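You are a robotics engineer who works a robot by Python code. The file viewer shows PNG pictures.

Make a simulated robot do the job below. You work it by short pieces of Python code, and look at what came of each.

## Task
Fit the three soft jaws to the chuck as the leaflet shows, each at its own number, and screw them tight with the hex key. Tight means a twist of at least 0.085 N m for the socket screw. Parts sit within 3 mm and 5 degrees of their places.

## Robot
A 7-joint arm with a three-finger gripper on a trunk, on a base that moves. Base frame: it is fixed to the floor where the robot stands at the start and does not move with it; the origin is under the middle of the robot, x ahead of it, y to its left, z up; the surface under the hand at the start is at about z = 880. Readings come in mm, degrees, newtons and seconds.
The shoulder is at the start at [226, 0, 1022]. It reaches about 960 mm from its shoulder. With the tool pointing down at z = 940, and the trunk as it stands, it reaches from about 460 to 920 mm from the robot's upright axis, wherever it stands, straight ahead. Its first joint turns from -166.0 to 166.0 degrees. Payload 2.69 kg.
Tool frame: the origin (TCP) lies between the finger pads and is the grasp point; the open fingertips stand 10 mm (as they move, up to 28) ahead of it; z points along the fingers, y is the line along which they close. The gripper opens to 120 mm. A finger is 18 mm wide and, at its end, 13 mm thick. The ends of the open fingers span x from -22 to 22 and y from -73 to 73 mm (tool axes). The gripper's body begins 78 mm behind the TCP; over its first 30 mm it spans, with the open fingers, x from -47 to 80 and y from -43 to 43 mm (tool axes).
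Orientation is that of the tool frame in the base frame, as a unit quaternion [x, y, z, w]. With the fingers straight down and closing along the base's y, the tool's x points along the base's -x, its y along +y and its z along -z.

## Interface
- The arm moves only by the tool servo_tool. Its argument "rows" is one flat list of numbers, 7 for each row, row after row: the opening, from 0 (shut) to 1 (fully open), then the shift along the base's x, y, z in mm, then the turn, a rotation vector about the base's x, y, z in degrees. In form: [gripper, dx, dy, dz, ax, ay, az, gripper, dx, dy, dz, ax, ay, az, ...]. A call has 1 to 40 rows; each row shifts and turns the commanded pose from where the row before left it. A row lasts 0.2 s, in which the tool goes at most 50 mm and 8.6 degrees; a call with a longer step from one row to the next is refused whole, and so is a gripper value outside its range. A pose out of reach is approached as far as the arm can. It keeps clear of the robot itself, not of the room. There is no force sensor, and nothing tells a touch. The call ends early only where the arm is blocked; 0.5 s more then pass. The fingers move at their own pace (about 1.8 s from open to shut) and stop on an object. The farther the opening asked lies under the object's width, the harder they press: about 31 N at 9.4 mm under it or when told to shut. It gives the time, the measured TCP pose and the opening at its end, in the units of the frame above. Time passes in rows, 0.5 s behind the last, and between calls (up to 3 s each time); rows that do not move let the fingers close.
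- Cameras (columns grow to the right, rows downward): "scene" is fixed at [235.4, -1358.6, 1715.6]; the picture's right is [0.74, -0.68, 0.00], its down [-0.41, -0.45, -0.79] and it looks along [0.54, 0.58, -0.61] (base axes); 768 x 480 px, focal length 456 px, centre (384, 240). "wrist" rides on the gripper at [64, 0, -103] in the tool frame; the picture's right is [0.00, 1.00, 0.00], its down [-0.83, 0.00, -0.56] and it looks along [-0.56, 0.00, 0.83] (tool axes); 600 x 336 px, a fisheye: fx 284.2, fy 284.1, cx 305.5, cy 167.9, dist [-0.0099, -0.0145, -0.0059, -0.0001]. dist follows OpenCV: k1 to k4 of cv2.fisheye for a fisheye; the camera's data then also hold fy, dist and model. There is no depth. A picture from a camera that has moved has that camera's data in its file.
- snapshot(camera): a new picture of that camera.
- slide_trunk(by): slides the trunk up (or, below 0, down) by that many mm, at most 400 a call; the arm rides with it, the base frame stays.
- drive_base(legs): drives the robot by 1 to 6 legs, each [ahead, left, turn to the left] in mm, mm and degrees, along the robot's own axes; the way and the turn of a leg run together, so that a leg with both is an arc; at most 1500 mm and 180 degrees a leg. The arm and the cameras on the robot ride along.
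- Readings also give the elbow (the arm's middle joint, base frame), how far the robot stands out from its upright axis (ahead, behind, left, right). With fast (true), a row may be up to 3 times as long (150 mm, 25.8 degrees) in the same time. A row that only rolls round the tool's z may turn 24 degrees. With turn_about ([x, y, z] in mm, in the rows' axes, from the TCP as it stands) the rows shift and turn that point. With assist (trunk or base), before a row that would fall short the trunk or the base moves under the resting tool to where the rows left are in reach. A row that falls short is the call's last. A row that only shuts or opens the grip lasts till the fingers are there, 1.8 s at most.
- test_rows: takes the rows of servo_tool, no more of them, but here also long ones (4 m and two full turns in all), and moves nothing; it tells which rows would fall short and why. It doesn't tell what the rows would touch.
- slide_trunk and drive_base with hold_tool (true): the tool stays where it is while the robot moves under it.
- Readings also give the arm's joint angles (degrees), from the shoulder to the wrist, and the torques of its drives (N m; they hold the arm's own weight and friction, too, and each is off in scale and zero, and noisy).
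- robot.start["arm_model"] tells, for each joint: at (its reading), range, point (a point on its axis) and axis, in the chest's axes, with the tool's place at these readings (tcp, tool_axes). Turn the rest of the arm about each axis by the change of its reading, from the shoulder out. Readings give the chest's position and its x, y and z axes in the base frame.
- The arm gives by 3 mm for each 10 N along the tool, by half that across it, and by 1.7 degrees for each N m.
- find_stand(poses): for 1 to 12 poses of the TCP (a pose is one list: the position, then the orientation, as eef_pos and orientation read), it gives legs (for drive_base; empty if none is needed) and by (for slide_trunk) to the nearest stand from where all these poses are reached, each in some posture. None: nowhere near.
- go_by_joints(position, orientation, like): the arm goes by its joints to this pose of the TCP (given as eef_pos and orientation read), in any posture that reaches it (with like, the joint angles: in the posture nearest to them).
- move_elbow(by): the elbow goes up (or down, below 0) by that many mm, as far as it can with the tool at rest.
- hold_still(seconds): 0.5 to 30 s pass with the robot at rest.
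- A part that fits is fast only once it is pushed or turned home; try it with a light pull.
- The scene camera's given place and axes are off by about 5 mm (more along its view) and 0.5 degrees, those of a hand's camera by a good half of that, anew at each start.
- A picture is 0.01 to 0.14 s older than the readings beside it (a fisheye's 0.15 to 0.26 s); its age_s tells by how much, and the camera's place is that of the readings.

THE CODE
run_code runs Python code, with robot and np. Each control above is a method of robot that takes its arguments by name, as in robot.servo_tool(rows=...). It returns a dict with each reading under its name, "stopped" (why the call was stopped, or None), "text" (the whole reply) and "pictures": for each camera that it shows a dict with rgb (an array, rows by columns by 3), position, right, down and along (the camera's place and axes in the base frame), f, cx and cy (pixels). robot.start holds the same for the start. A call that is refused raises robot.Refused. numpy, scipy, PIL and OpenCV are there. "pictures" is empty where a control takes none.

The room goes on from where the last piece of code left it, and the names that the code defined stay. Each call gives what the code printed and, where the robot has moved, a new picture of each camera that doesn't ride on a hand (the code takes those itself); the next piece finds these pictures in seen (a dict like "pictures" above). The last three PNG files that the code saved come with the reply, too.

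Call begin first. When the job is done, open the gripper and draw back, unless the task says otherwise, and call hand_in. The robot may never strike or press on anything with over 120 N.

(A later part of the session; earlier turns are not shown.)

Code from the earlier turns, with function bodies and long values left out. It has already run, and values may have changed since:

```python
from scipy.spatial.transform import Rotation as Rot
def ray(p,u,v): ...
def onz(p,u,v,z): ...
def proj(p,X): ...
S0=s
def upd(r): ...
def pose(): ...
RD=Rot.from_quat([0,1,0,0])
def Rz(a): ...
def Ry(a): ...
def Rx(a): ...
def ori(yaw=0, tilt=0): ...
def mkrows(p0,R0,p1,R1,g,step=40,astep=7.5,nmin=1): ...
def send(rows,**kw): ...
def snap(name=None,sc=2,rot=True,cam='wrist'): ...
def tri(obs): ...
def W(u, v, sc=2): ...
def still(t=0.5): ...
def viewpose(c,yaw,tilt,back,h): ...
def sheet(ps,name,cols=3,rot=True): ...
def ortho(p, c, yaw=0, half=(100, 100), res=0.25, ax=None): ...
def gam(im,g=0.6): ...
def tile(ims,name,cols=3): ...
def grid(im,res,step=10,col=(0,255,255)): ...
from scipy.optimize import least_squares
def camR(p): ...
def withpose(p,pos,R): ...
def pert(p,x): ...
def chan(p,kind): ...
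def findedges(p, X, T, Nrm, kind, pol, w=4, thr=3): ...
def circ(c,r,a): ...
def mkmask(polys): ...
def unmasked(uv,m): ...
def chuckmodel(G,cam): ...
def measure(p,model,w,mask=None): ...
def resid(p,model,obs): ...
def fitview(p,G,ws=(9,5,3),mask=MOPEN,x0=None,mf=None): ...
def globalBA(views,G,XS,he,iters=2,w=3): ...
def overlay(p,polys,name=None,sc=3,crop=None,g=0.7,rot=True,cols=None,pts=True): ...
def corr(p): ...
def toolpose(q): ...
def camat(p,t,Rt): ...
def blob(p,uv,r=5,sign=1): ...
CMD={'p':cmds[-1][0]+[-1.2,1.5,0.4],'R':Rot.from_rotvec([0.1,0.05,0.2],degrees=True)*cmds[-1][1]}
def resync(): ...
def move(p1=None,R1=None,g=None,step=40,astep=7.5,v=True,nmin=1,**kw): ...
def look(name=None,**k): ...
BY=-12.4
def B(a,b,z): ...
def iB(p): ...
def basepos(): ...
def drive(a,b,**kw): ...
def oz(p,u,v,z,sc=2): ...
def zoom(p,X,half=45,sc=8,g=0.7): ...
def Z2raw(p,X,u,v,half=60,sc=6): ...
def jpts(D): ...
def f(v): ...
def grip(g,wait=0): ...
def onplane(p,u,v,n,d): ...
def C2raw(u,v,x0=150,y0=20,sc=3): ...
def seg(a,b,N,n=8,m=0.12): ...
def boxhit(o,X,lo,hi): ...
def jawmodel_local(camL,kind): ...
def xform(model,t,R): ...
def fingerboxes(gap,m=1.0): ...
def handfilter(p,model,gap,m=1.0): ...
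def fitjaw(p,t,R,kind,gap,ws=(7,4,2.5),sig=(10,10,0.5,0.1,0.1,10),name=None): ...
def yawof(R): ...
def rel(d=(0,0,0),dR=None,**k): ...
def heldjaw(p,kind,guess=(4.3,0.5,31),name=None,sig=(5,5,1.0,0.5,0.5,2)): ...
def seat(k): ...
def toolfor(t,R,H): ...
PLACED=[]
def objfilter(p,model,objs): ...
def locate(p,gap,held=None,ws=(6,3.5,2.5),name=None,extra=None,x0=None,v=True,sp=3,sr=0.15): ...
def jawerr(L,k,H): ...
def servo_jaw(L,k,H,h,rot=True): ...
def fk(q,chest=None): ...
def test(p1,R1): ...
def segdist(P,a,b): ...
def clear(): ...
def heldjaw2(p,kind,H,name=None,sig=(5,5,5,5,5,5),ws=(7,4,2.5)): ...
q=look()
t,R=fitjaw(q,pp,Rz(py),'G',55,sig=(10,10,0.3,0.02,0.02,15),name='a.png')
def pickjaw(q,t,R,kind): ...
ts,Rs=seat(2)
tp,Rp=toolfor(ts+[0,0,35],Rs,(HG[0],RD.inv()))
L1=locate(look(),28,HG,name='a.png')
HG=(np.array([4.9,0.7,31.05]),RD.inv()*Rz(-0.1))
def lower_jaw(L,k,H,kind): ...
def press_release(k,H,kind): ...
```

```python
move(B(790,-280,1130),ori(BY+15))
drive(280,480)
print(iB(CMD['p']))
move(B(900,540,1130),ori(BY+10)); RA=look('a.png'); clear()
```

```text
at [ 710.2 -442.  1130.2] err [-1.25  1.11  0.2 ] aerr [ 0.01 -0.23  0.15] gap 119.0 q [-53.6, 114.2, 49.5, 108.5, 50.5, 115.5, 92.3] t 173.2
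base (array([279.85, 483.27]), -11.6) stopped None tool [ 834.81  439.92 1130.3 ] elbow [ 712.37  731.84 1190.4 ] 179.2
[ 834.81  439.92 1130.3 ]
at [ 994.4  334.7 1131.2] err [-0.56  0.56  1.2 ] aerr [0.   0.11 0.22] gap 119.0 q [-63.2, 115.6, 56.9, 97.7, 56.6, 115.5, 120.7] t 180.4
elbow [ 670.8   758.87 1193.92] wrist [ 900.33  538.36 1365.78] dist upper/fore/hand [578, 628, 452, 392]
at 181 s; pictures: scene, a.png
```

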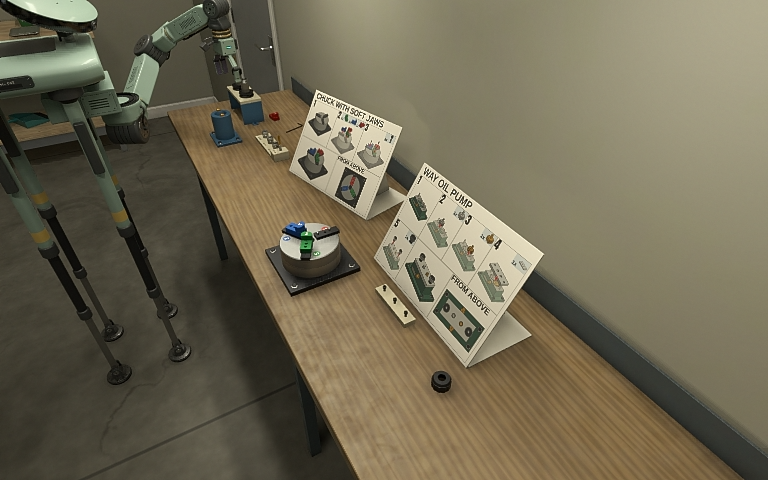

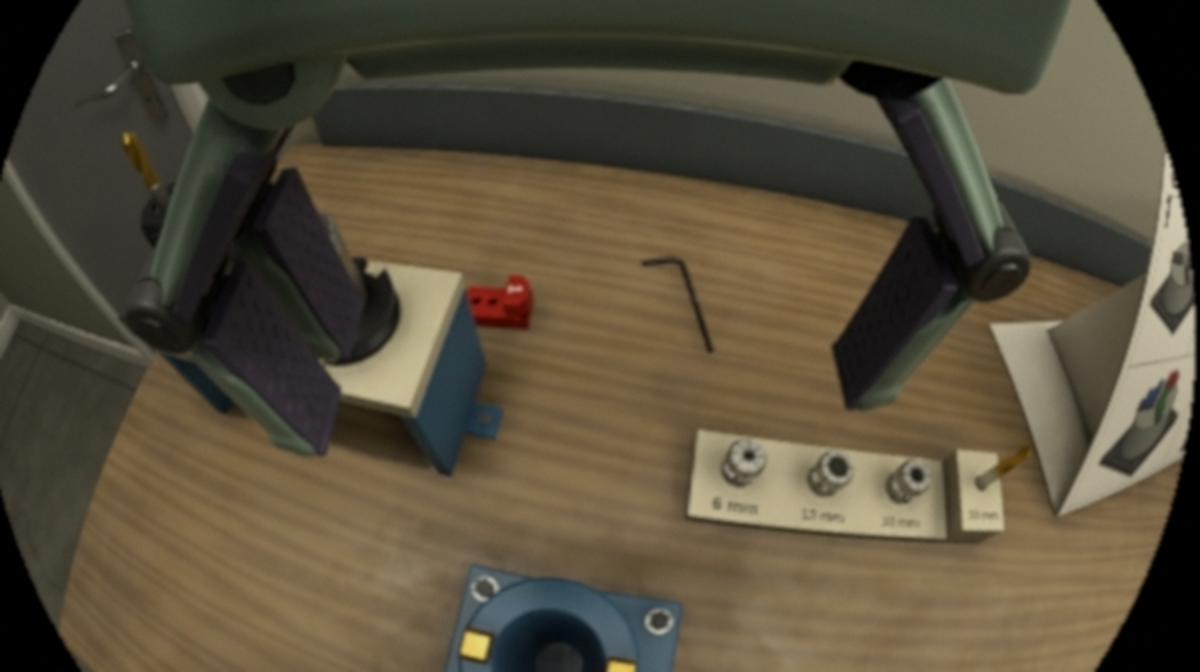

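```python
move(B(1060,560,1080),ori(BY+60)); RB=look('b.png'); clear()
for n,a in dict(rh1=(492,302,895),rh2=(475,301,895),key1=(644,263,882),key2=(680,261,882),key3=(711,351,882),rackfoot1=(449,474,880),rackfoot2=(486,368,880),tab=(501,410,882),col1=(690,517,895),col2=(699,431,895)).items(): print(n,iB(oz(RA,*a)))
for n,a,b in [('rack top fr',(240.5,103.5),(411,406)),('rack top br',(261,98),(462,273)),('drill tip',(235,57),(128,134)),('cutter',(279,135),(1030,450))]:
    X,r=tri([(S0,*a),(RA,*W(*b))]); print(n,iB(X),r)
```

```text
at [1155.4  319.4 1079.4] err [-0.12  0.08 -0.6 ] aerr [-0.05  0.1   0.2 ] gap 119.0 q [-46.1, 117.8, 80.7, 69.6, 66.0, 107.2, 91.1] t 182.8
elbow [ 746.6   696.94 1193.79] wrist [1059.7   561.92 1314.55] dist upper/fore/hand [576, 547, 401, 367]
rh1 [1076.9   648.55  895.  ]
rh2 [1075.49  661.87  895.  ]
key1 [1148.64  540.72  882.  ]
key2 [1156.94  511.25  882.  ]
key3 [1072.11  480.06  882.  ]
rackfoot1 [942.88 643.93 880.  ]
rackfoot2 [1028.07  641.28  880.  ]
tab [996.09 620.85 882.  ]
col1 [939.02 484.67 895.  ]
col2 [998.85 485.21 895.  ]
rack top fr [ 934.08  631.63 1004.76] [0.29 1.25]
rack top br [1019.94  632.46 1007.79] [1.46 5.69]
drill tip [ 979.14  779.29 1140.55] [2.43 9.4 ]
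cutter [972.68 287.5  988.03] [1.5  4.68]
at 183 s; pictures: scene, b.png
```

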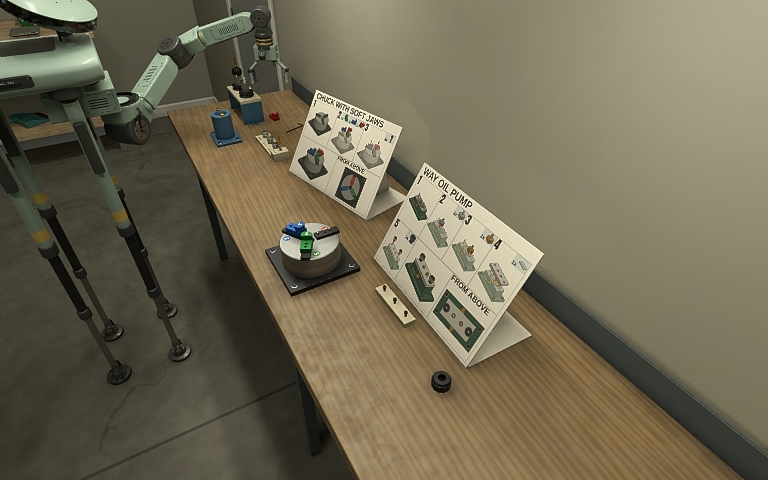

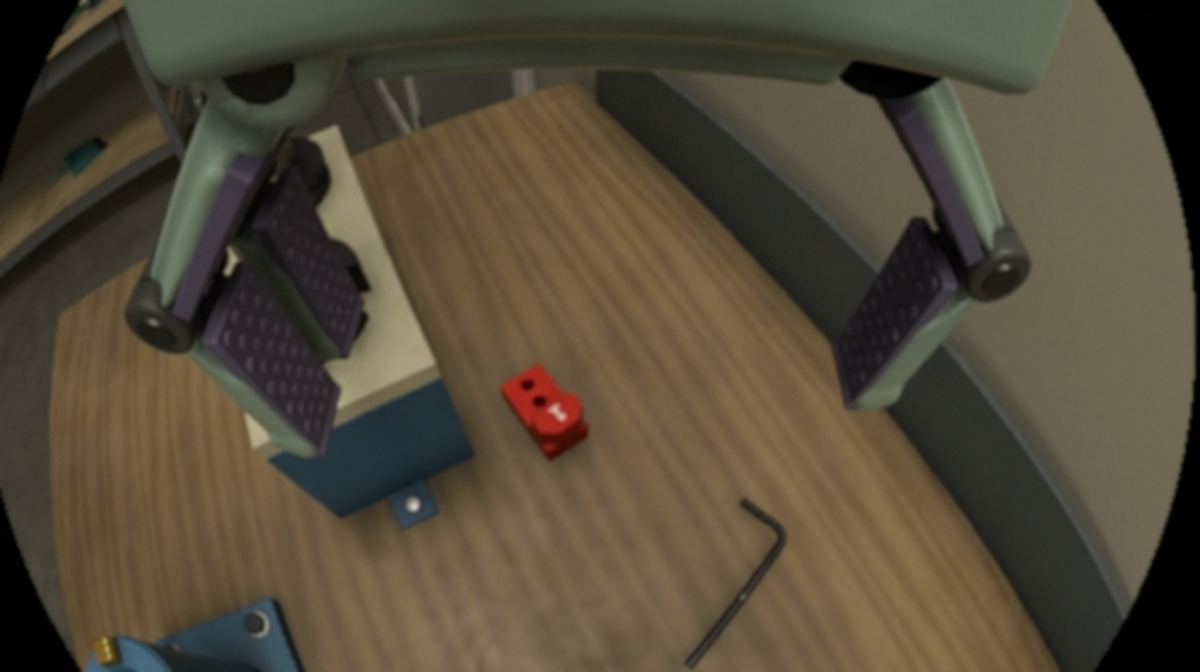

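```python
print('holder top',iB(onplane(S0,244.5,79,B(1,0,0),985)))
for n,a in dict(foot=(474,455,880),foot2=(340,517,880),h1=(540,402,895),h2=(527,385,895),key1=(743,502,882),key2=(783,535,882),key3=(688,666,882)).items(): print(n,iB(oz(RB,*a)))
X,r=tri([(RB,*W(437,366)),(RA,*W(462,273))]); print('rack top br',iB(X),r)
r1=oz(RB,540,402,895); r2=oz(RB,527,385,895); d=r1-r2; ry=np.degrees(np.arctan2(d[1],d[0]))
t,R=fitjaw(RB,[r1[0],r1[1],879.8],Rz(ry),'R',120,sig=(10,10,0.3,0.02,0.02,15),name='a.png'); rpos=t; ryaw=yawof(R); print(iB(t),ryaw-BY)
drive(310,400,hold_tool=True); grip(46/120)
```

```text
holder top [ 985.    694.23 1080.86]
foot [1029.17  642.02  880.  ]
foot2 [940.5  642.25 880.  ]
h1 [1076.14  647.07  895.  ]
h2 [1074.58  660.67  895.  ]
key1 [1147.16  540.46  882.  ]
key2 [1155.43  511.46  882.  ]
key3 [1071.3   479.93  882.  ]
rack top br [1030.12  640.1   983.93] [1.31 0.93]
jawfit dx [ 1.86  3.14 -4.56 -0.   -0.   -0.21] med 0.26 62
[1077.29  650.54  875.24] -83.6645616606652
base (array([307.08, 405.09]), -11.7) stopped None tool [1059.7   560.33 1079.5 ] elbow [ 733.2   656.66 1190.8 ] 185.8
at 187 s; pictures: scene, a.png
```

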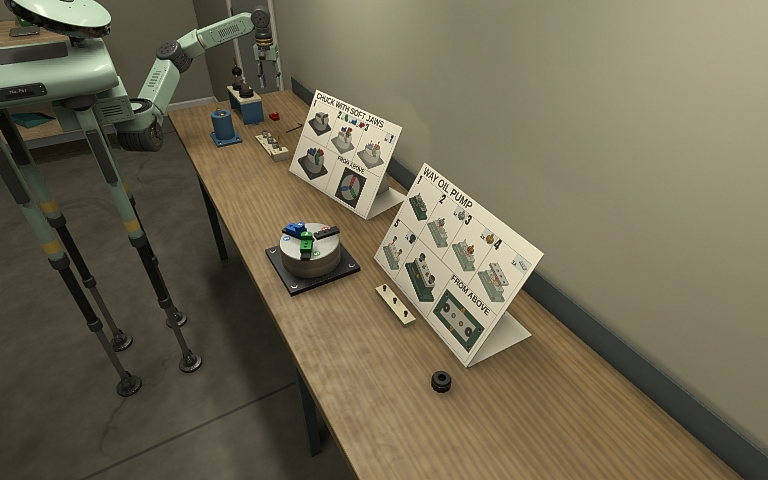

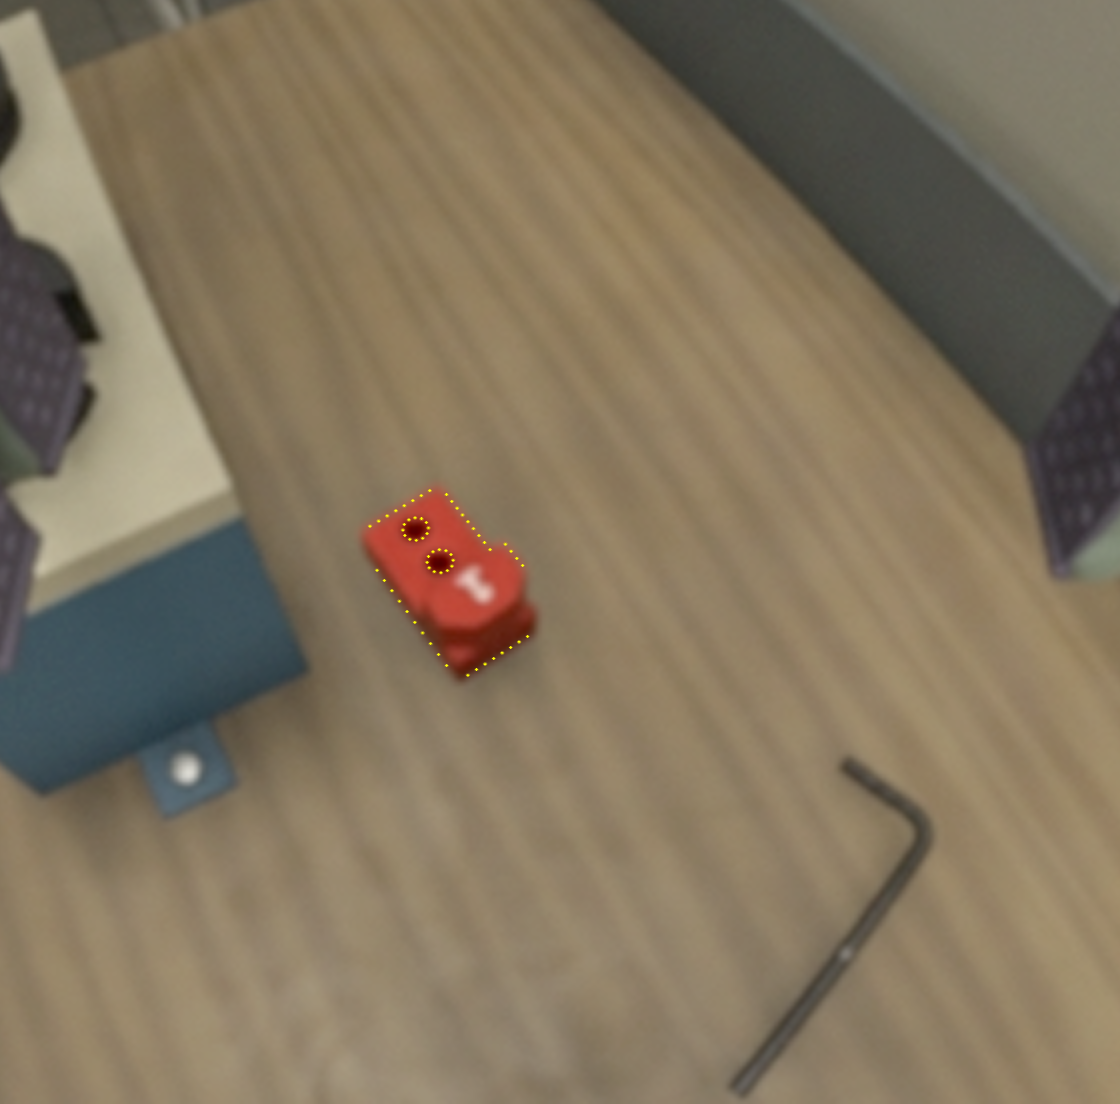

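```python
def rob(r,s=0.3):
    r=r/s; return np.sign(r)*np.sqrt(2*(np.sqrt(1+r*r)-1))
def fitjaw(p,t,R,kind,gap,ws=(7,4,2.5),sig=(10,10,0.5,0.1,0.1,10),name=None):
    x=np.zeros(6); t=np.array(t,float)
    for w in ws:
        tt,RR=t+x[:3],Rot.from_rotvec(x[3:],degrees=True)*R
        mw=handfilter(p,xform(jawmodel_local(RR.inv().apply(p['position']-tt),kind),tt,RR),gap)
        obs=measure(p,mw,w); ml=xform(mw,-RR.inv().apply(tt),RR.inv())
        g=lambda x:resid(p,xform(ml,t+x[:3],Rot.from_rotvec(x[3:],degrees=True)*R),obs)
        x=least_squares(lambda x:np.r_[0.5*rob(g(x)),x/np.array(sig)],x).x
    tt,RR=t+x[:3],Rot.from_rotvec(x[3:],degrees=True)*R
    r=g(x); print('jawfit dx',x,'med',np.median(np.abs(r)).round(2),len(r))
    if name: overlay(p,[m[0] for m in xform(ml,tt,RR)],name,sc=4,crop=(160,60,440,336))
    return tt,RR
rpos=B(1076.3,647.5,879.8)
Rr=Rot.from_rotvec(np.radians(3)*B(0,1,0))*ori(ryaw+180,18); print(iB(Rr.apply([0,0,1])))
gp=rpos+Rz(ryaw).apply([24,0,37])+B(1,0,0)
move(gp+B(10,-45,75),Rr); clear()
move(gp+B(2,-15,32),Rr,step=20); clear(); RC=look('b.png')
t,R=fitjaw(RC,rpos,Rz(ryaw),'R',46,sig=(10,10,0.3,0.02,0.02,15),name='a.png'); print(iB(t),yawof(R)-BY,RC['tool'][0]-CMD['p'])
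```

```text
[-0.08  0.31 -0.95]
at [1188.3  331.4  993.2] err [-0.48  0.3   1.4 ] aerr [ 0.03  0.25 -0.24] gap 45.9 q [-48.7, 116.9, 94.7, 74.8, 77.4, 104.6, 61.8] t 188.9
elbow [ 771.43  628.15 1181.64] wrist [1110.44  506.48 1215.08] dist upper/fore/hand [506, 469, 314, 314]
at [1186.9  363.   949. ] err [-0.51  0.88  0.2 ] aerr [ 0.02  0.09 -0.27] gap 45.9 q [-53.2, 114.0, 96.2, 79.2, 79.9, 100.4, 62.1] t 189.8
elbow [ 757.87  652.66 1164.26] wrist [1100.95  538.27 1171.61] dist upper/fore/hand [509, 495, 341, 341]
jawfit dx [-0.23  0.49 -0.2  -0.    0.   -0.41] med 0.24 47
[1075.97  647.93  879.6 ] -84.07815454901993 [-0.78  0.87  0.19]
at 190 s; pictures: scene, b.png, a.png
```

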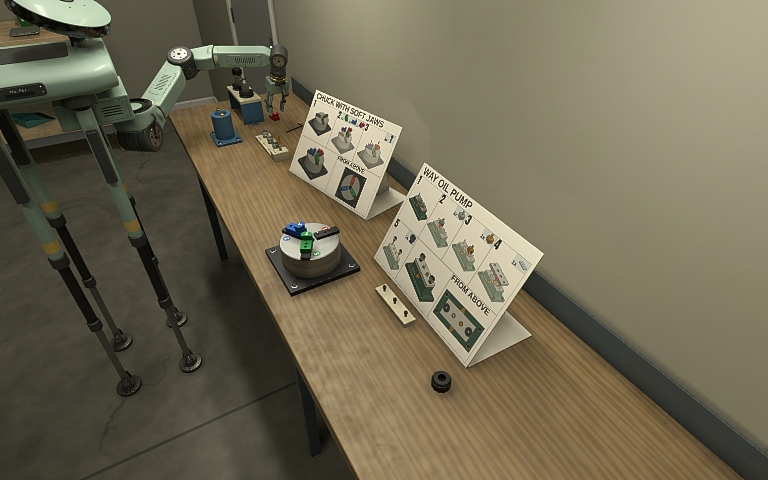

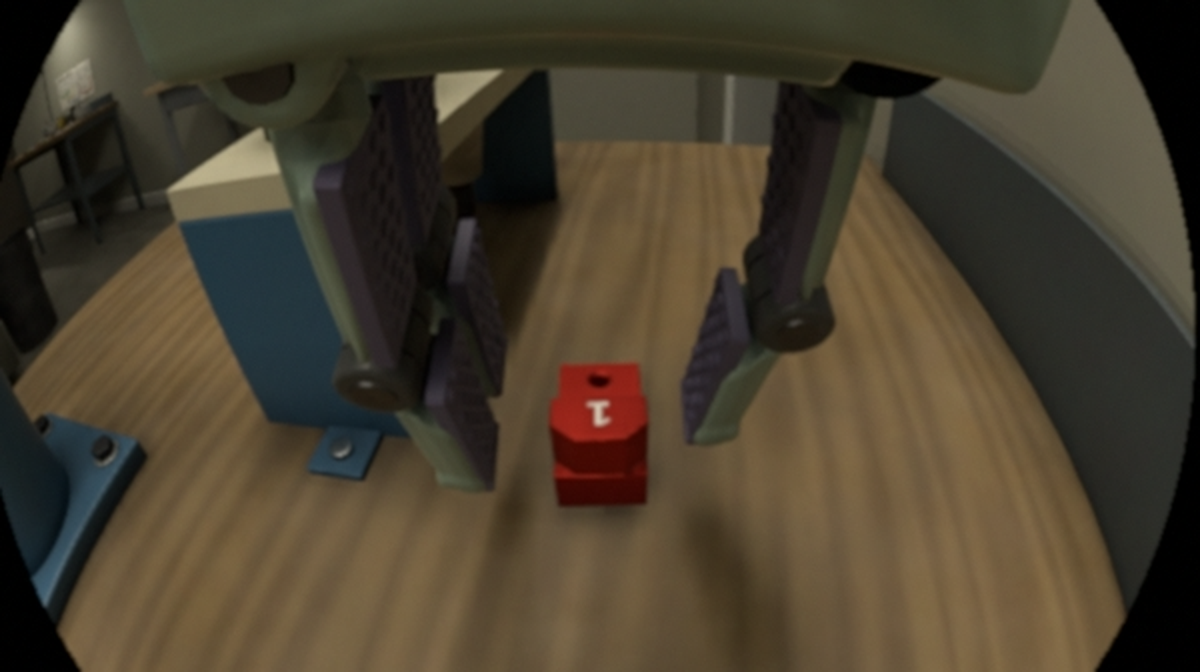

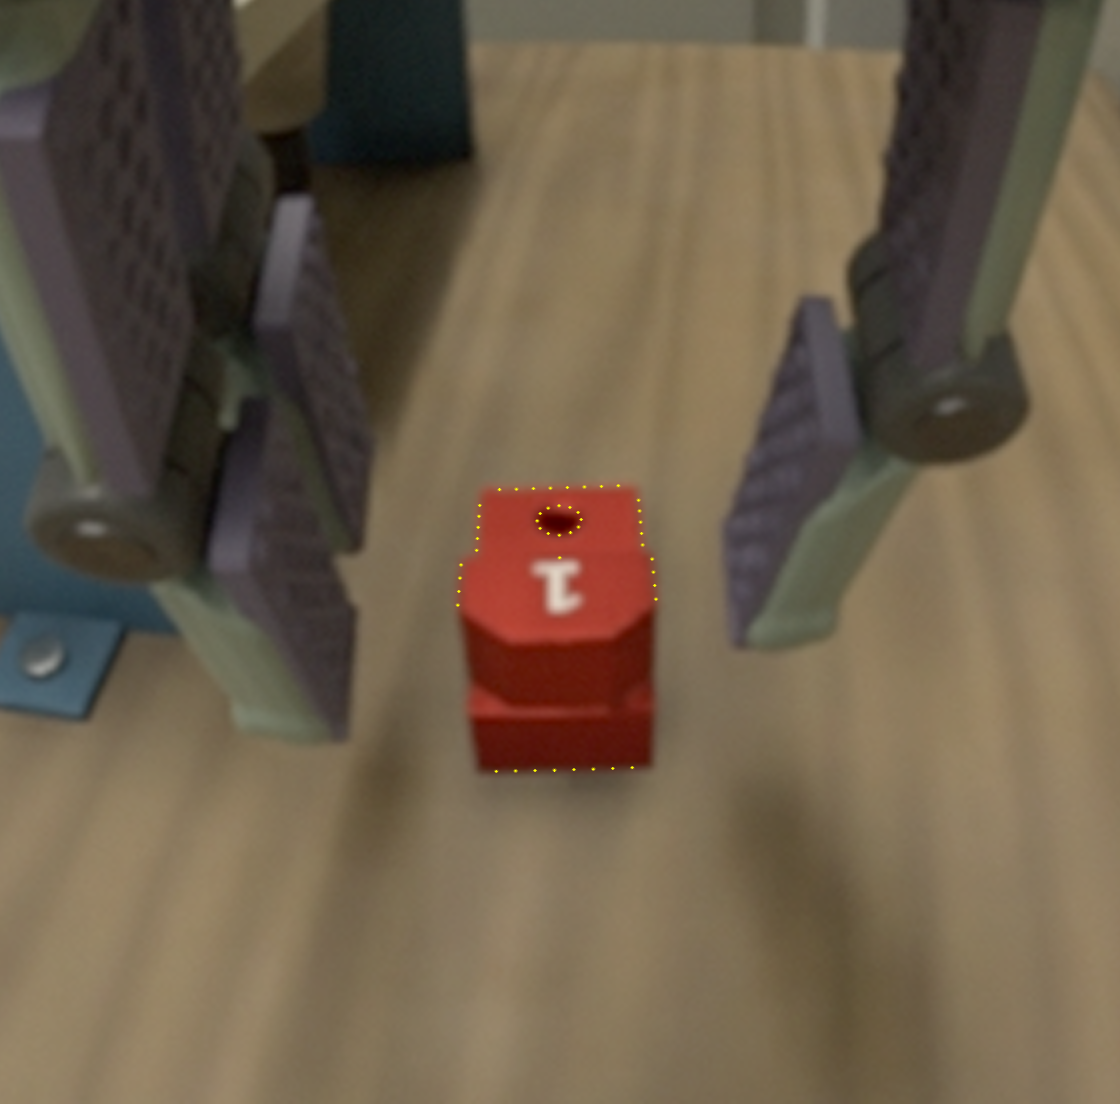

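```python
grip(40/120)
move(gp+[0.5,-0.5,-0.5],Rr,step=10); clear(); RDv=look()
t,R=fitjaw(RDv,rpos,Rz(ryaw),'R',40,sig=(10,10,0.3,0.02,0.02,15)); print(iB(t),yawof(R)-BY)
tt,Rt=RDv['tool']; tl=Rt.inv().apply(t-tt); print(tl); tl[1]=0.6
r=grip(0,1); print('gap',r['finger_gap'])
move(gp+B(6,-20,35),Rr,step=10); RE=look()
HR=heldjaw2(RE,'R',(tl,ori(0,18).inv()*Rz(180)),name='a.png',sig=(2,2,2,1,1,1)); print(RE['gap'])
```

```text
at [1188.9  376.4  915.7] err [-0.27 -0.3  -0.6 ] aerr [ 0.1   0.17 -0.26] gap 39.9 q [-54.4, 111.6, 97.9, 80.6, 81.9, 97.7, 61.9] t 192.1
elbow [ 756.12  662.23 1149.36] wrist [1100.26  551.28 1139.21] dist upper/fore/hand [509, 502, 354, 354]
jawfit dx [-0.15  0.32 -0.17  0.   -0.   -0.38] med 0.26 44
[1076.09  647.78  879.63] -84.04332388982117
[-12.17  -0.5   42.31]
gap 28.1
at [1189.6  354.9  952. ] err [-0.64 -1.47  0.2 ] aerr [-0.14  0.13 -0.42] gap 28.1 q [-51.9, 114.1, 96.1, 78.1, 79.7, 100.9, 62.0] t 195.2
jawfit dx [ 0.01 -0.01  0.24  0.01 -0.18  0.1 ] med 0.18 32
in hand [-12.23   0.6   42.08] [ 28.1   -0.25 177.67]
28.1
at 196 s; pictures: scene, a.png
```

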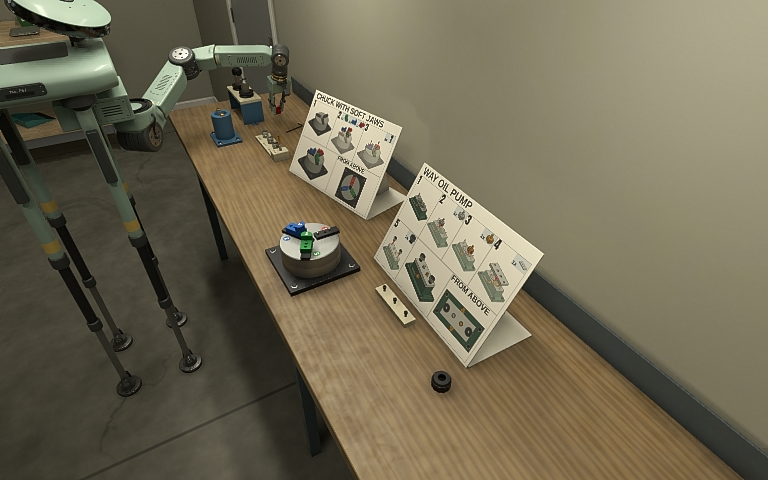

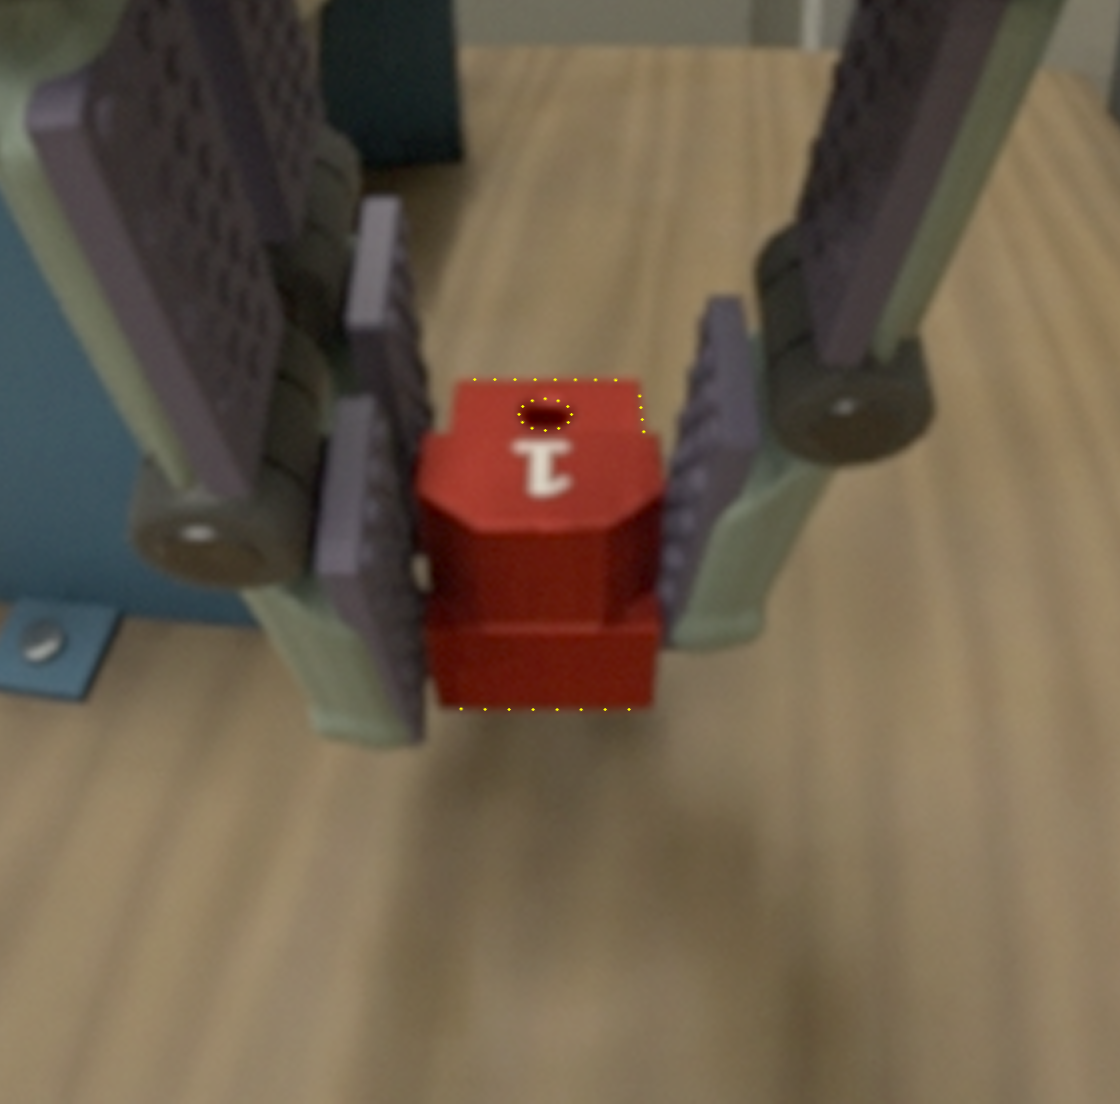

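```python
move(B(1090,540,1010),Rr); move(B(1040,470,1100),ori(BY+60,10)); move(B(850,400,1110),ori(BY+10,10))
drive(240,-200)
HR=(np.array([-12.2,0.6,42.2]),ori(0,18).inv()*Rz(180))
pp=B(850,-130,879.8); py=BY+180
tp,Rp=toolfor(pp,Rz(py),HR)
move(tp+[0,0,50],Rp); q=look('b.png'); heldjaw2(q,'R',HR,sig=(2,2,2,1,1,1)); off=q['tool'][0]-CMD['p']; print(off)
```

```text
at [1179.8  292.4 1011.5] err [-0.73 -0.94  1.5 ] aerr [ 0.02  0.09 -0.27] gap 28.1 q [-45.5, 118.5, 93.4, 74.8, 75.5, 106.9, 58.5] t 196.8
at [1114.9  235.1 1101.9] err [-1.76 -0.61  1.9 ] aerr [-0.21 -0.12 -0.15] gap 28.1 q [-53.4, 119.8, 72.4, 86.2, 70.4, 108.6, 82.0] t 198.3
at [ 915.5  208.9 1110. ] err [-0.57  0.76  0.  ] aerr [ 0.08 -0.1   0.11] gap 28.1 q [-65.2, 111.5, 44.3, 120.1, 55.7, 111.6, 101.2] t 200.1
base (array([ 247.87, -203.93]), -11.3) stopped None tool [ 785.14 -202.22 1111.6 ] elbow [ 624.51   85.5  1178.4 ] 205.3
at [ 776.9 -304.5  965.3] err [-1.16  0.29 -0.86] aerr [ 0.27  0.14 -0.23] gap 28.1 q [-82.3, 99.0, 61.2, 136.3, 77.7, 92.9, 124.0] t 206.8
jawfit dx [ 0.54 -0.17 -0.16  0.08  0.2  -0.05] med 0.15 32
in hand [-12.68   0.55  42.52] [ -28.48   -0.05 -177.68]
[-2.47 -0.01 -0.74]
at 207 s; pictures: scene, b.png
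```

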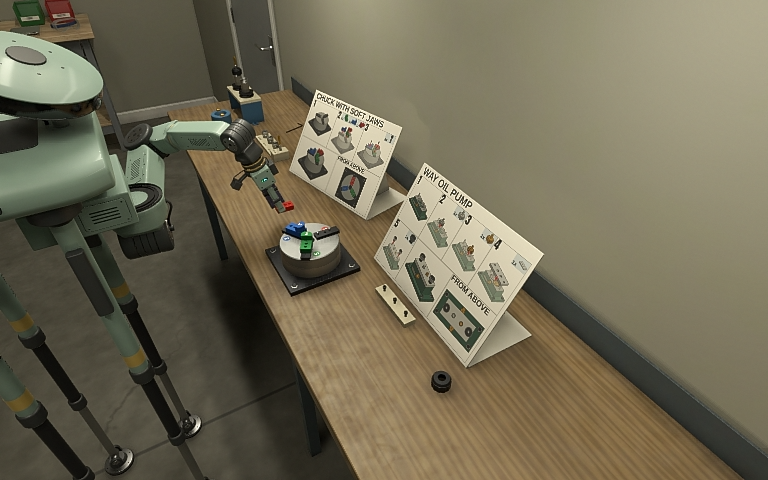

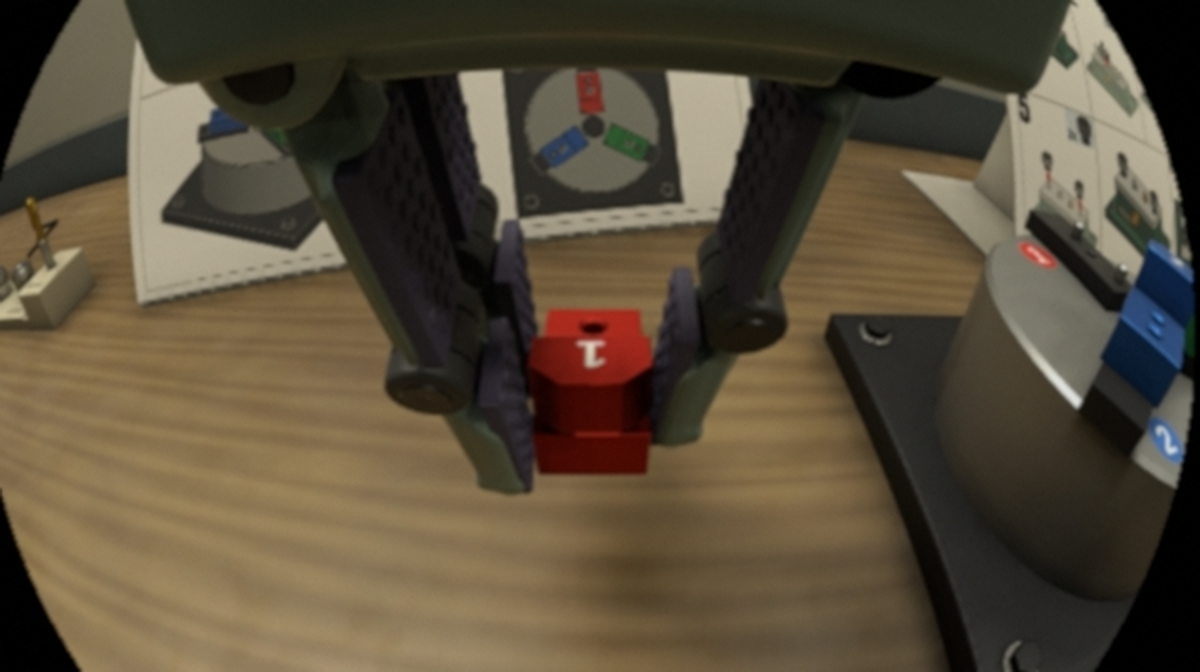

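```python
CMD['p']=CMD['p']+[-1.8,0,-0.8]
move(tp+[0,0,6],Rp,step=15,v=False); move(tp+[0,0,-0.3],Rp,step=3)
grip(55/120); rel([0,0,45],step=15,v=False)
move(pp+[0,0,85],ori(BY+80),v=False)
move(pp+Rz(py).apply([4,0,65]),ori(py)); q=look()
t,R=fitjaw(q,pp,Rz(py),'R',55,sig=(10,10,0.3,0.02,0.02,15),name='a.png'); print(t-pp,yawof(R)-py,q['tool'][0]-CMD['p'])
```

```text
at [ 778.3 -305.6  916.9] err [ 0.24 -0.81  1.04] aerr [ 0.26  0.15 -0.12] gap 28.1 q [-83.2, 96.8, 68.3, 139.4, 84.1, 89.1, 123.1] t 209.1
at [ 798.5 -308.4  946. ] err [0.15 0.23 1.2 ] aerr [-0.23  0.02  0.11] gap 54.8 q [-75.6, 111.5, 75.4, 121.3, 64.0, 90.4, -47.8] t 217.0
jawfit dx [-0.75 -0.86 -0.03  0.    0.   -0.94] med 0.21 77
[-0.75 -0.86 -0.03] -0.9420996240426405 [-0.14  0.86  1.12]
at 218 s; pictures: scene, a.png
```

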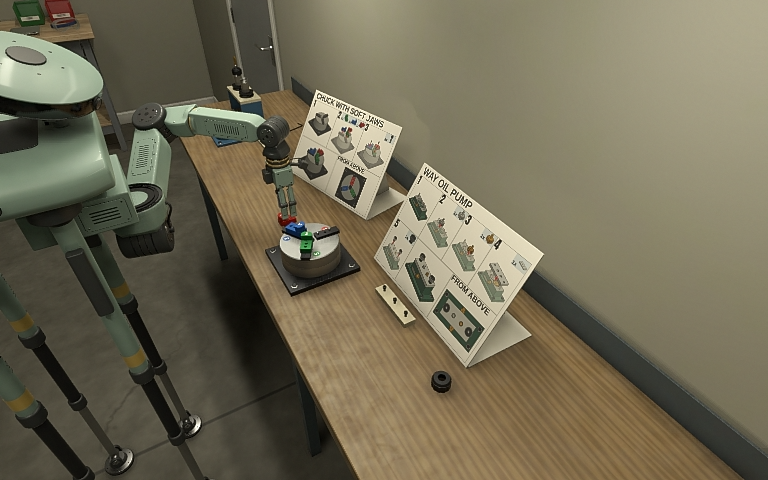

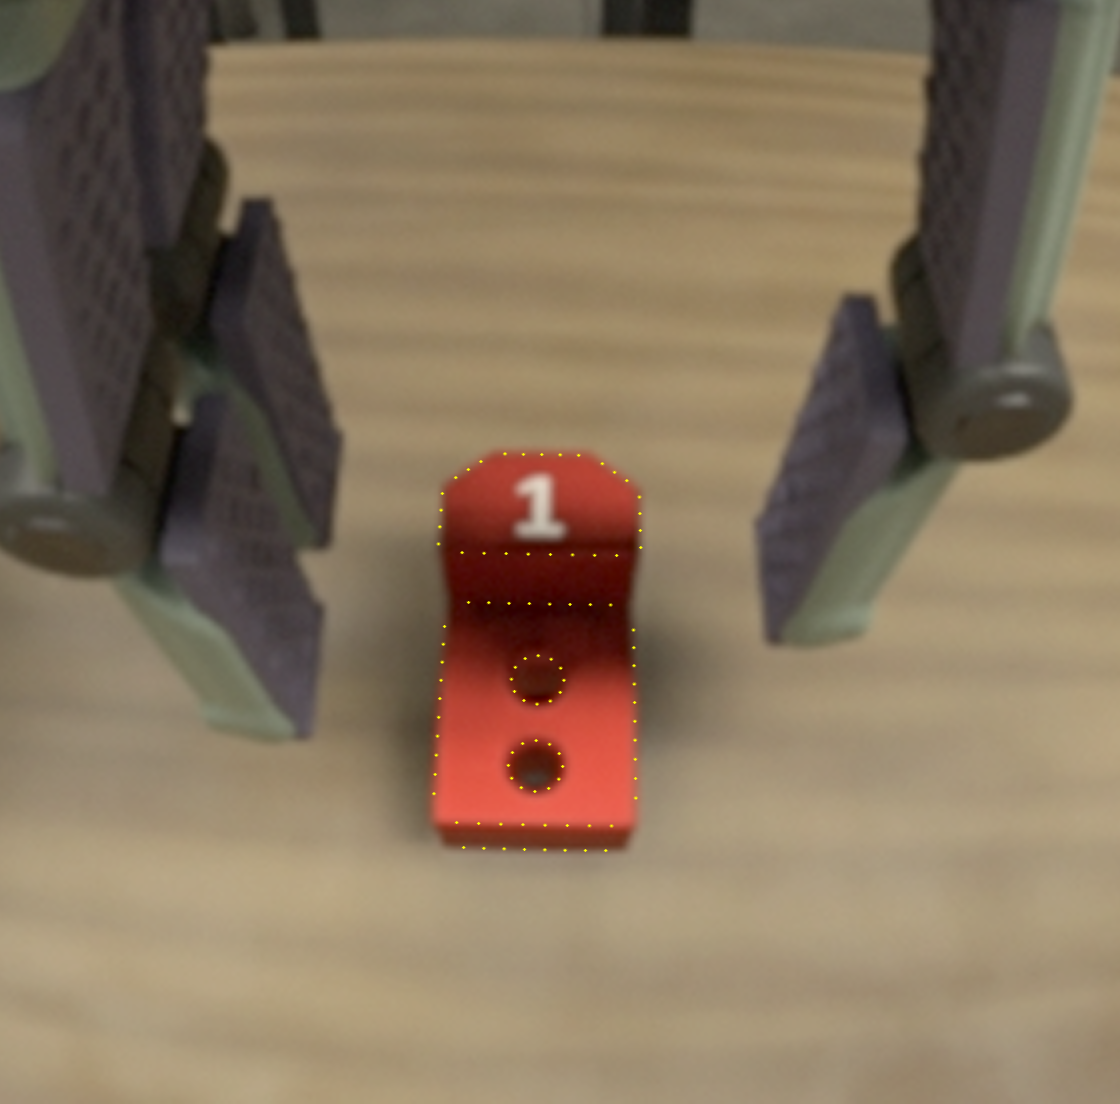

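```python
HR=pickjaw(q,t,R,'R')
rel([0,0,120])
ts,Rs=seat(0); tp,Rp=toolfor(ts+[0,0,35],Rs,(HR[0],RD.inv()))
move(tp+[0,0,40],Rp); move(tp,Rp); clear()
L1=locate(look(),28,HR,name='a.png'); H2=heldjaw2(L1,'R',HR,sig=(5,5,1,0.3,0.3,2),name='b.png'); jawerr(L1,0,HR)
```

```text
at [ 797.1 -308.7  909.8] err [-0.6   0.96  0.12] aerr [-0.3   0.07 -0.1 ] gap 54.8 q [-75.1, 108.7, 79.2, 124.0, 68.7, 88.2, -48.4] t 218.6
jawfit dx [ 0.8  -0.55  0.16  0.    0.   -0.25] med 0.32 76
rel [ 4.8   0.77 30.54]
gap 28.2
at [ 797.8 -310.   951.3] err [ 0.1  -0.34  1.62] aerr [-0.31 -0.05 -0.1 ] gap 28.2 q [-75.4, 111.2, 74.4, 121.4, 64.2, 91.4, -47.2] t 221.2
jawfit dx [ 0.94 -0.42  1.05  0.05  0.03  0.21] med 0.25 54
in hand [ 5.21  0.78 29.95] [ 0.04 -0.04 -0.21]
at [ 795.7 -310.2 1069.6] err [-2.   -0.54 -0.08] aerr [-0.3   0.07 -0.1 ] gap 28.2 q [-73.1, 116.0, 61.9, 109.4, 55.2, 104.7, -45.5] t 222.8
at [ 785.5 -523.8 1072. ] err [ 1.19  0.45 -0.25] aerr [-0.11  0.01  0.01] gap 28.2 q [-37.7, 117.3, 68.0, 99.6, 58.4, 104.4, -70.5] t 224.5
at [ 784.8 -523.1 1032.7] err [0.49 1.15 0.45] aerr [-0.11  0.01  0.01] gap 28.2 q [-38.7, 114.7, 70.7, 104.5, 60.8, 100.6, -71.9] t 225.2
elbow [ 738.46  -19.51 1183.6 ] wrist [ 876.96 -342.94 1267.56] dist upper/fore/hand [373, 355, 295, 181]
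locate dx [-0.79  0.53 -0.35  0.   -0.17 -0.  ] med 0.13 74
jawfit dx [ 0.15  0.07  0.38  0.03  0.1  -0.23] med 0.21 73
in hand [ 5.34  0.68 29.57] [ 0.05 -0.15  0.03]
jaw err (seat axes) [ 1.04 -1.7  35.  ] ang [-0.01  0.25  0.21]
at 226 s; pictures: scene, a.png, b.png
```

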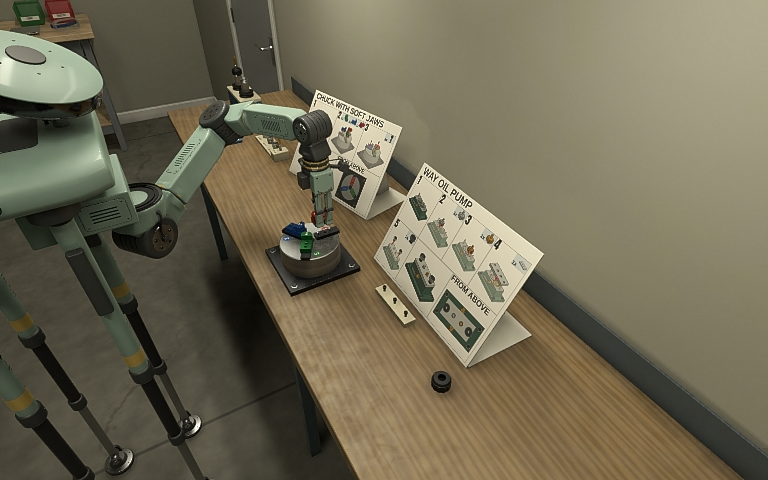

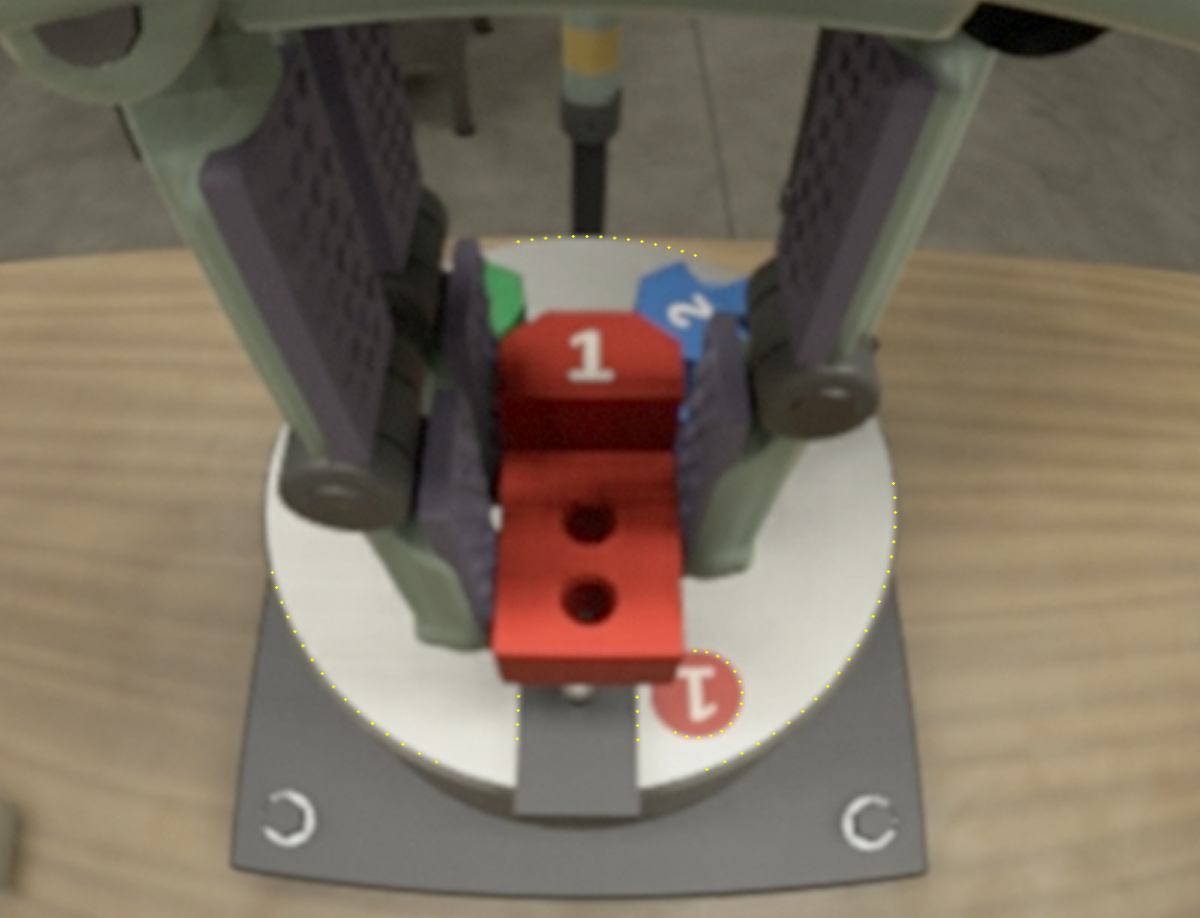

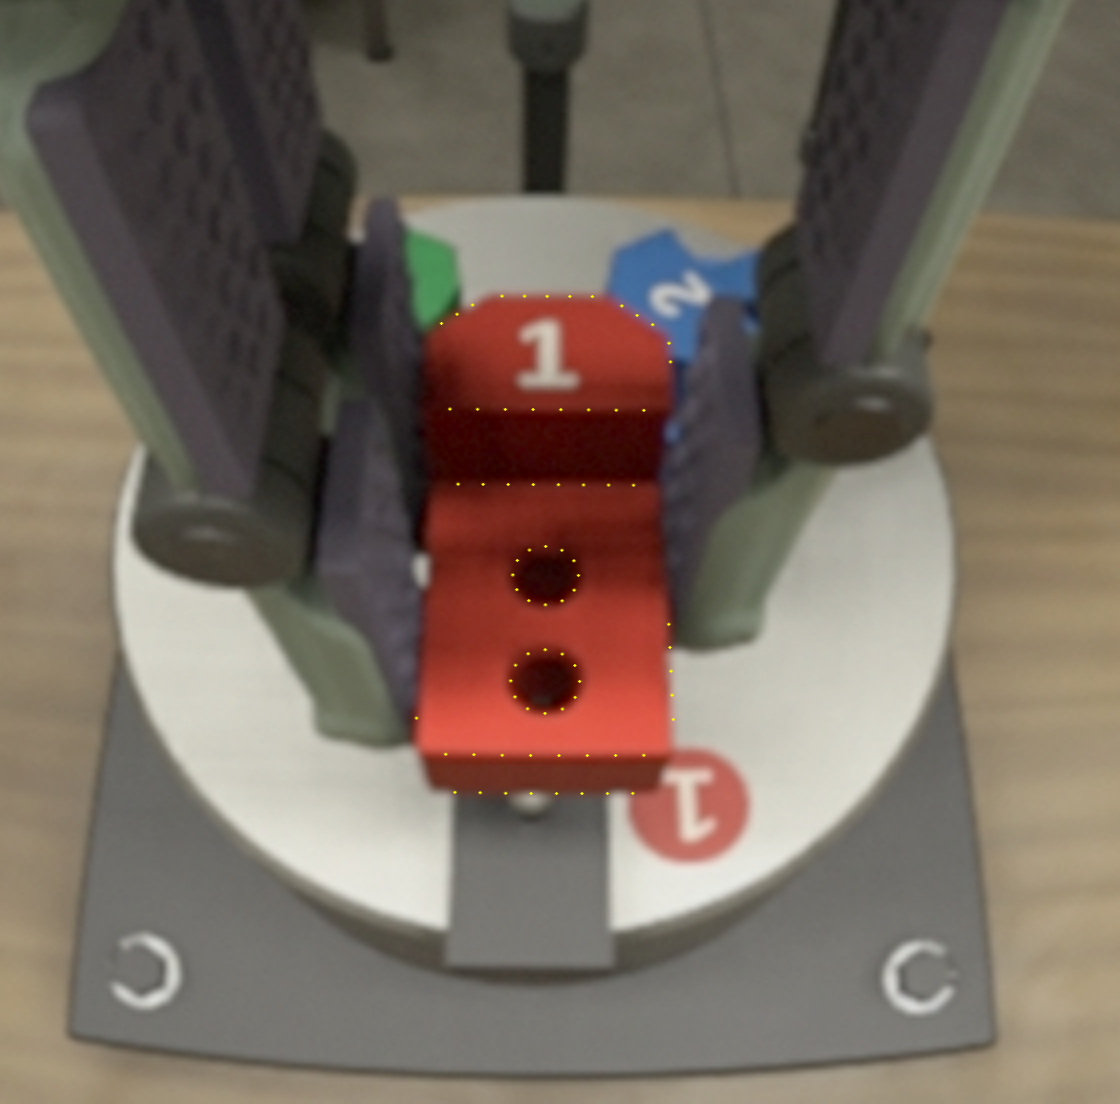

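```python
HR=(np.array([5.15,0.7,29.95]),RD.inv())
L4=lower_jaw(L1,0,HR,'R')
```

```text
locate dx [-0.02 -0.21 -0.65 -0.   -0.01 -0.03] med 0.11 60
jaw err (seat axes) [-1.37  0.15 11.71] ang [-0.22 -0.32  0.03]
locate dx [ 0.22  0.96  0.26  0.01 -0.03  0.  ] med 0.11 59
jaw err (seat axes) [-0.12 -0.48  9.11] ang [-0.16 -0.3   0.01]
locate dx [ 0.07  1.09  0.23  0.02 -0.   -0.05] med 0.1 58
jaw err (seat axes) [ 0.36 -0.01  3.44] ang [-0.12 -0.3   0.01]
jawfit dx [ 0.08  0.05  0.35  0.11  0.37 -0.06] med 0.22 74
in hand [ 5.22  0.63 29.6 ] [ 0.03 -0.39  0.06]
[0.85, 15.92, -8.47, -2.56, -0.05, 0.0, 0.1]
at 230 s; pictures: scene, a.png
```

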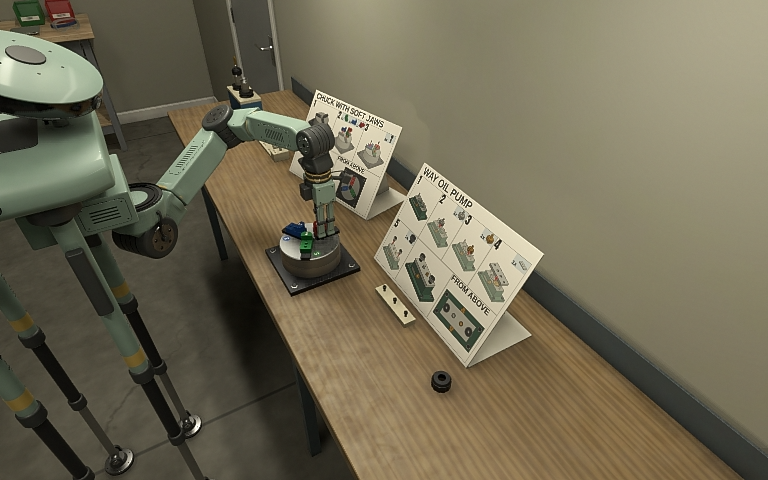

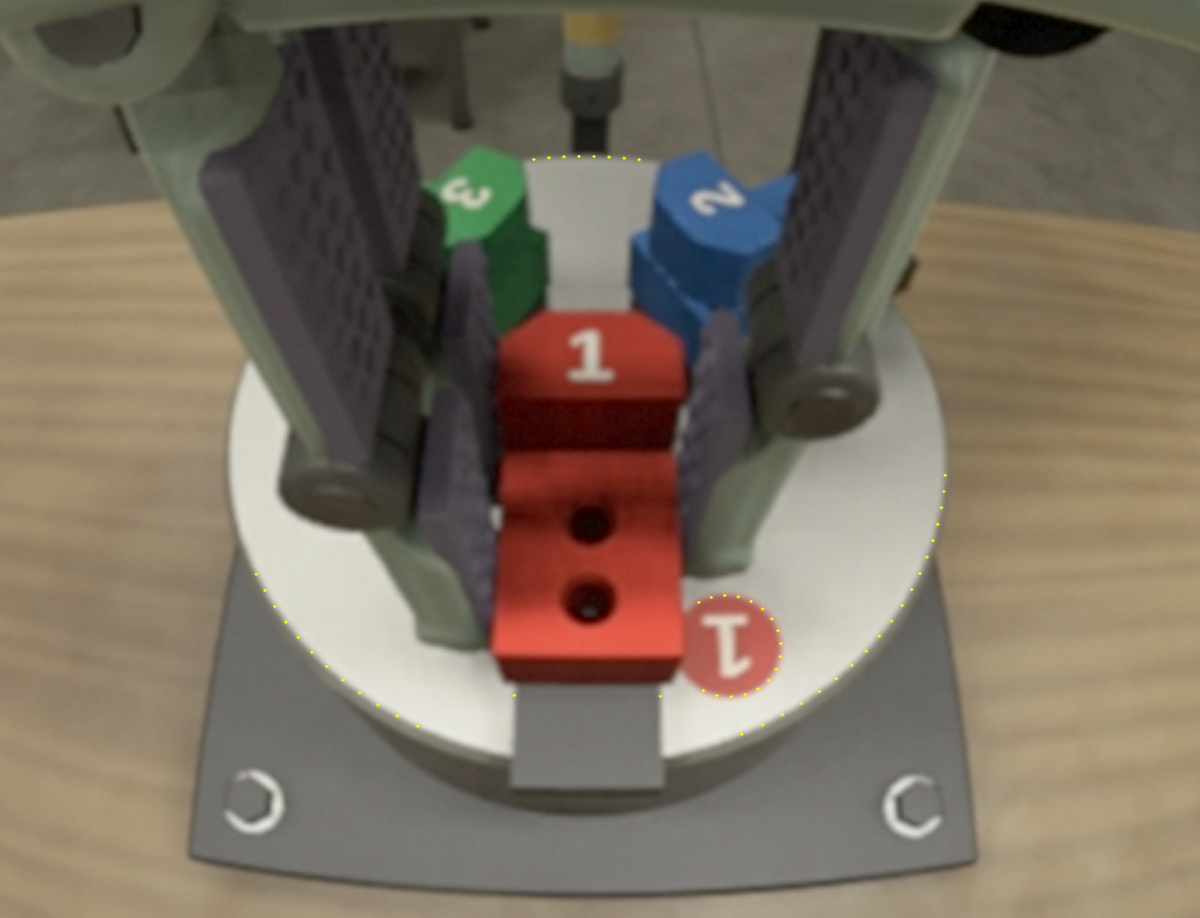

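```python
L8=press_release(0,HR,'R')
for k,kind in PLACED:
    t,R=fitjaw(L8,*seat(k),kind,120,sig=(3,3,2,.1,.1,3)); ts,Rs=seat(k); print(k,Rs.inv().apply(t-ts),(Rs.inv()*R).as_rotvec(degrees=True))
```

```text
locate dx [ 0.08  1.39 -0.1   0.02 -0.02 -0.03] med 0.08 54
jaw err (seat axes) [0.27 0.06 0.71] ang [-0.13  0.13  0.05]
[0.86, 13.8, -5.63, -1.45, -0.14, -0.17, 0.09]
locate dx [ 0.12  1.16 -0.14 -0.    0.03  0.06] med 0.15 144
jawfit dx [-0.57  0.05 -0.21  0.    0.01 -0.05] med 0.33 86
[ 0.56  0.07 -0.21] [-0.   -0.01 -0.05]
jawfit dx [ 1.56 -1.01  2.02 -0.    0.    0.44] med 0.37 63
1 [1.43 1.18 2.02] [-0.   -0.    0.44]
jawfit dx [-0.01 -0.02  0.57  0.    0.   -0.11] med 0.33 62
2 [-0.02 -0.01  0.57] [ 0.   -0.   -0.11]
jawfit dx [-0.57  0.05 -0.21  0.    0.01 -0.05] med 0.33 86
0 [ 0.56  0.07 -0.21] [-0.   -0.01 -0.05]
at 235 s; pictures: scene, b.png, a.png
```

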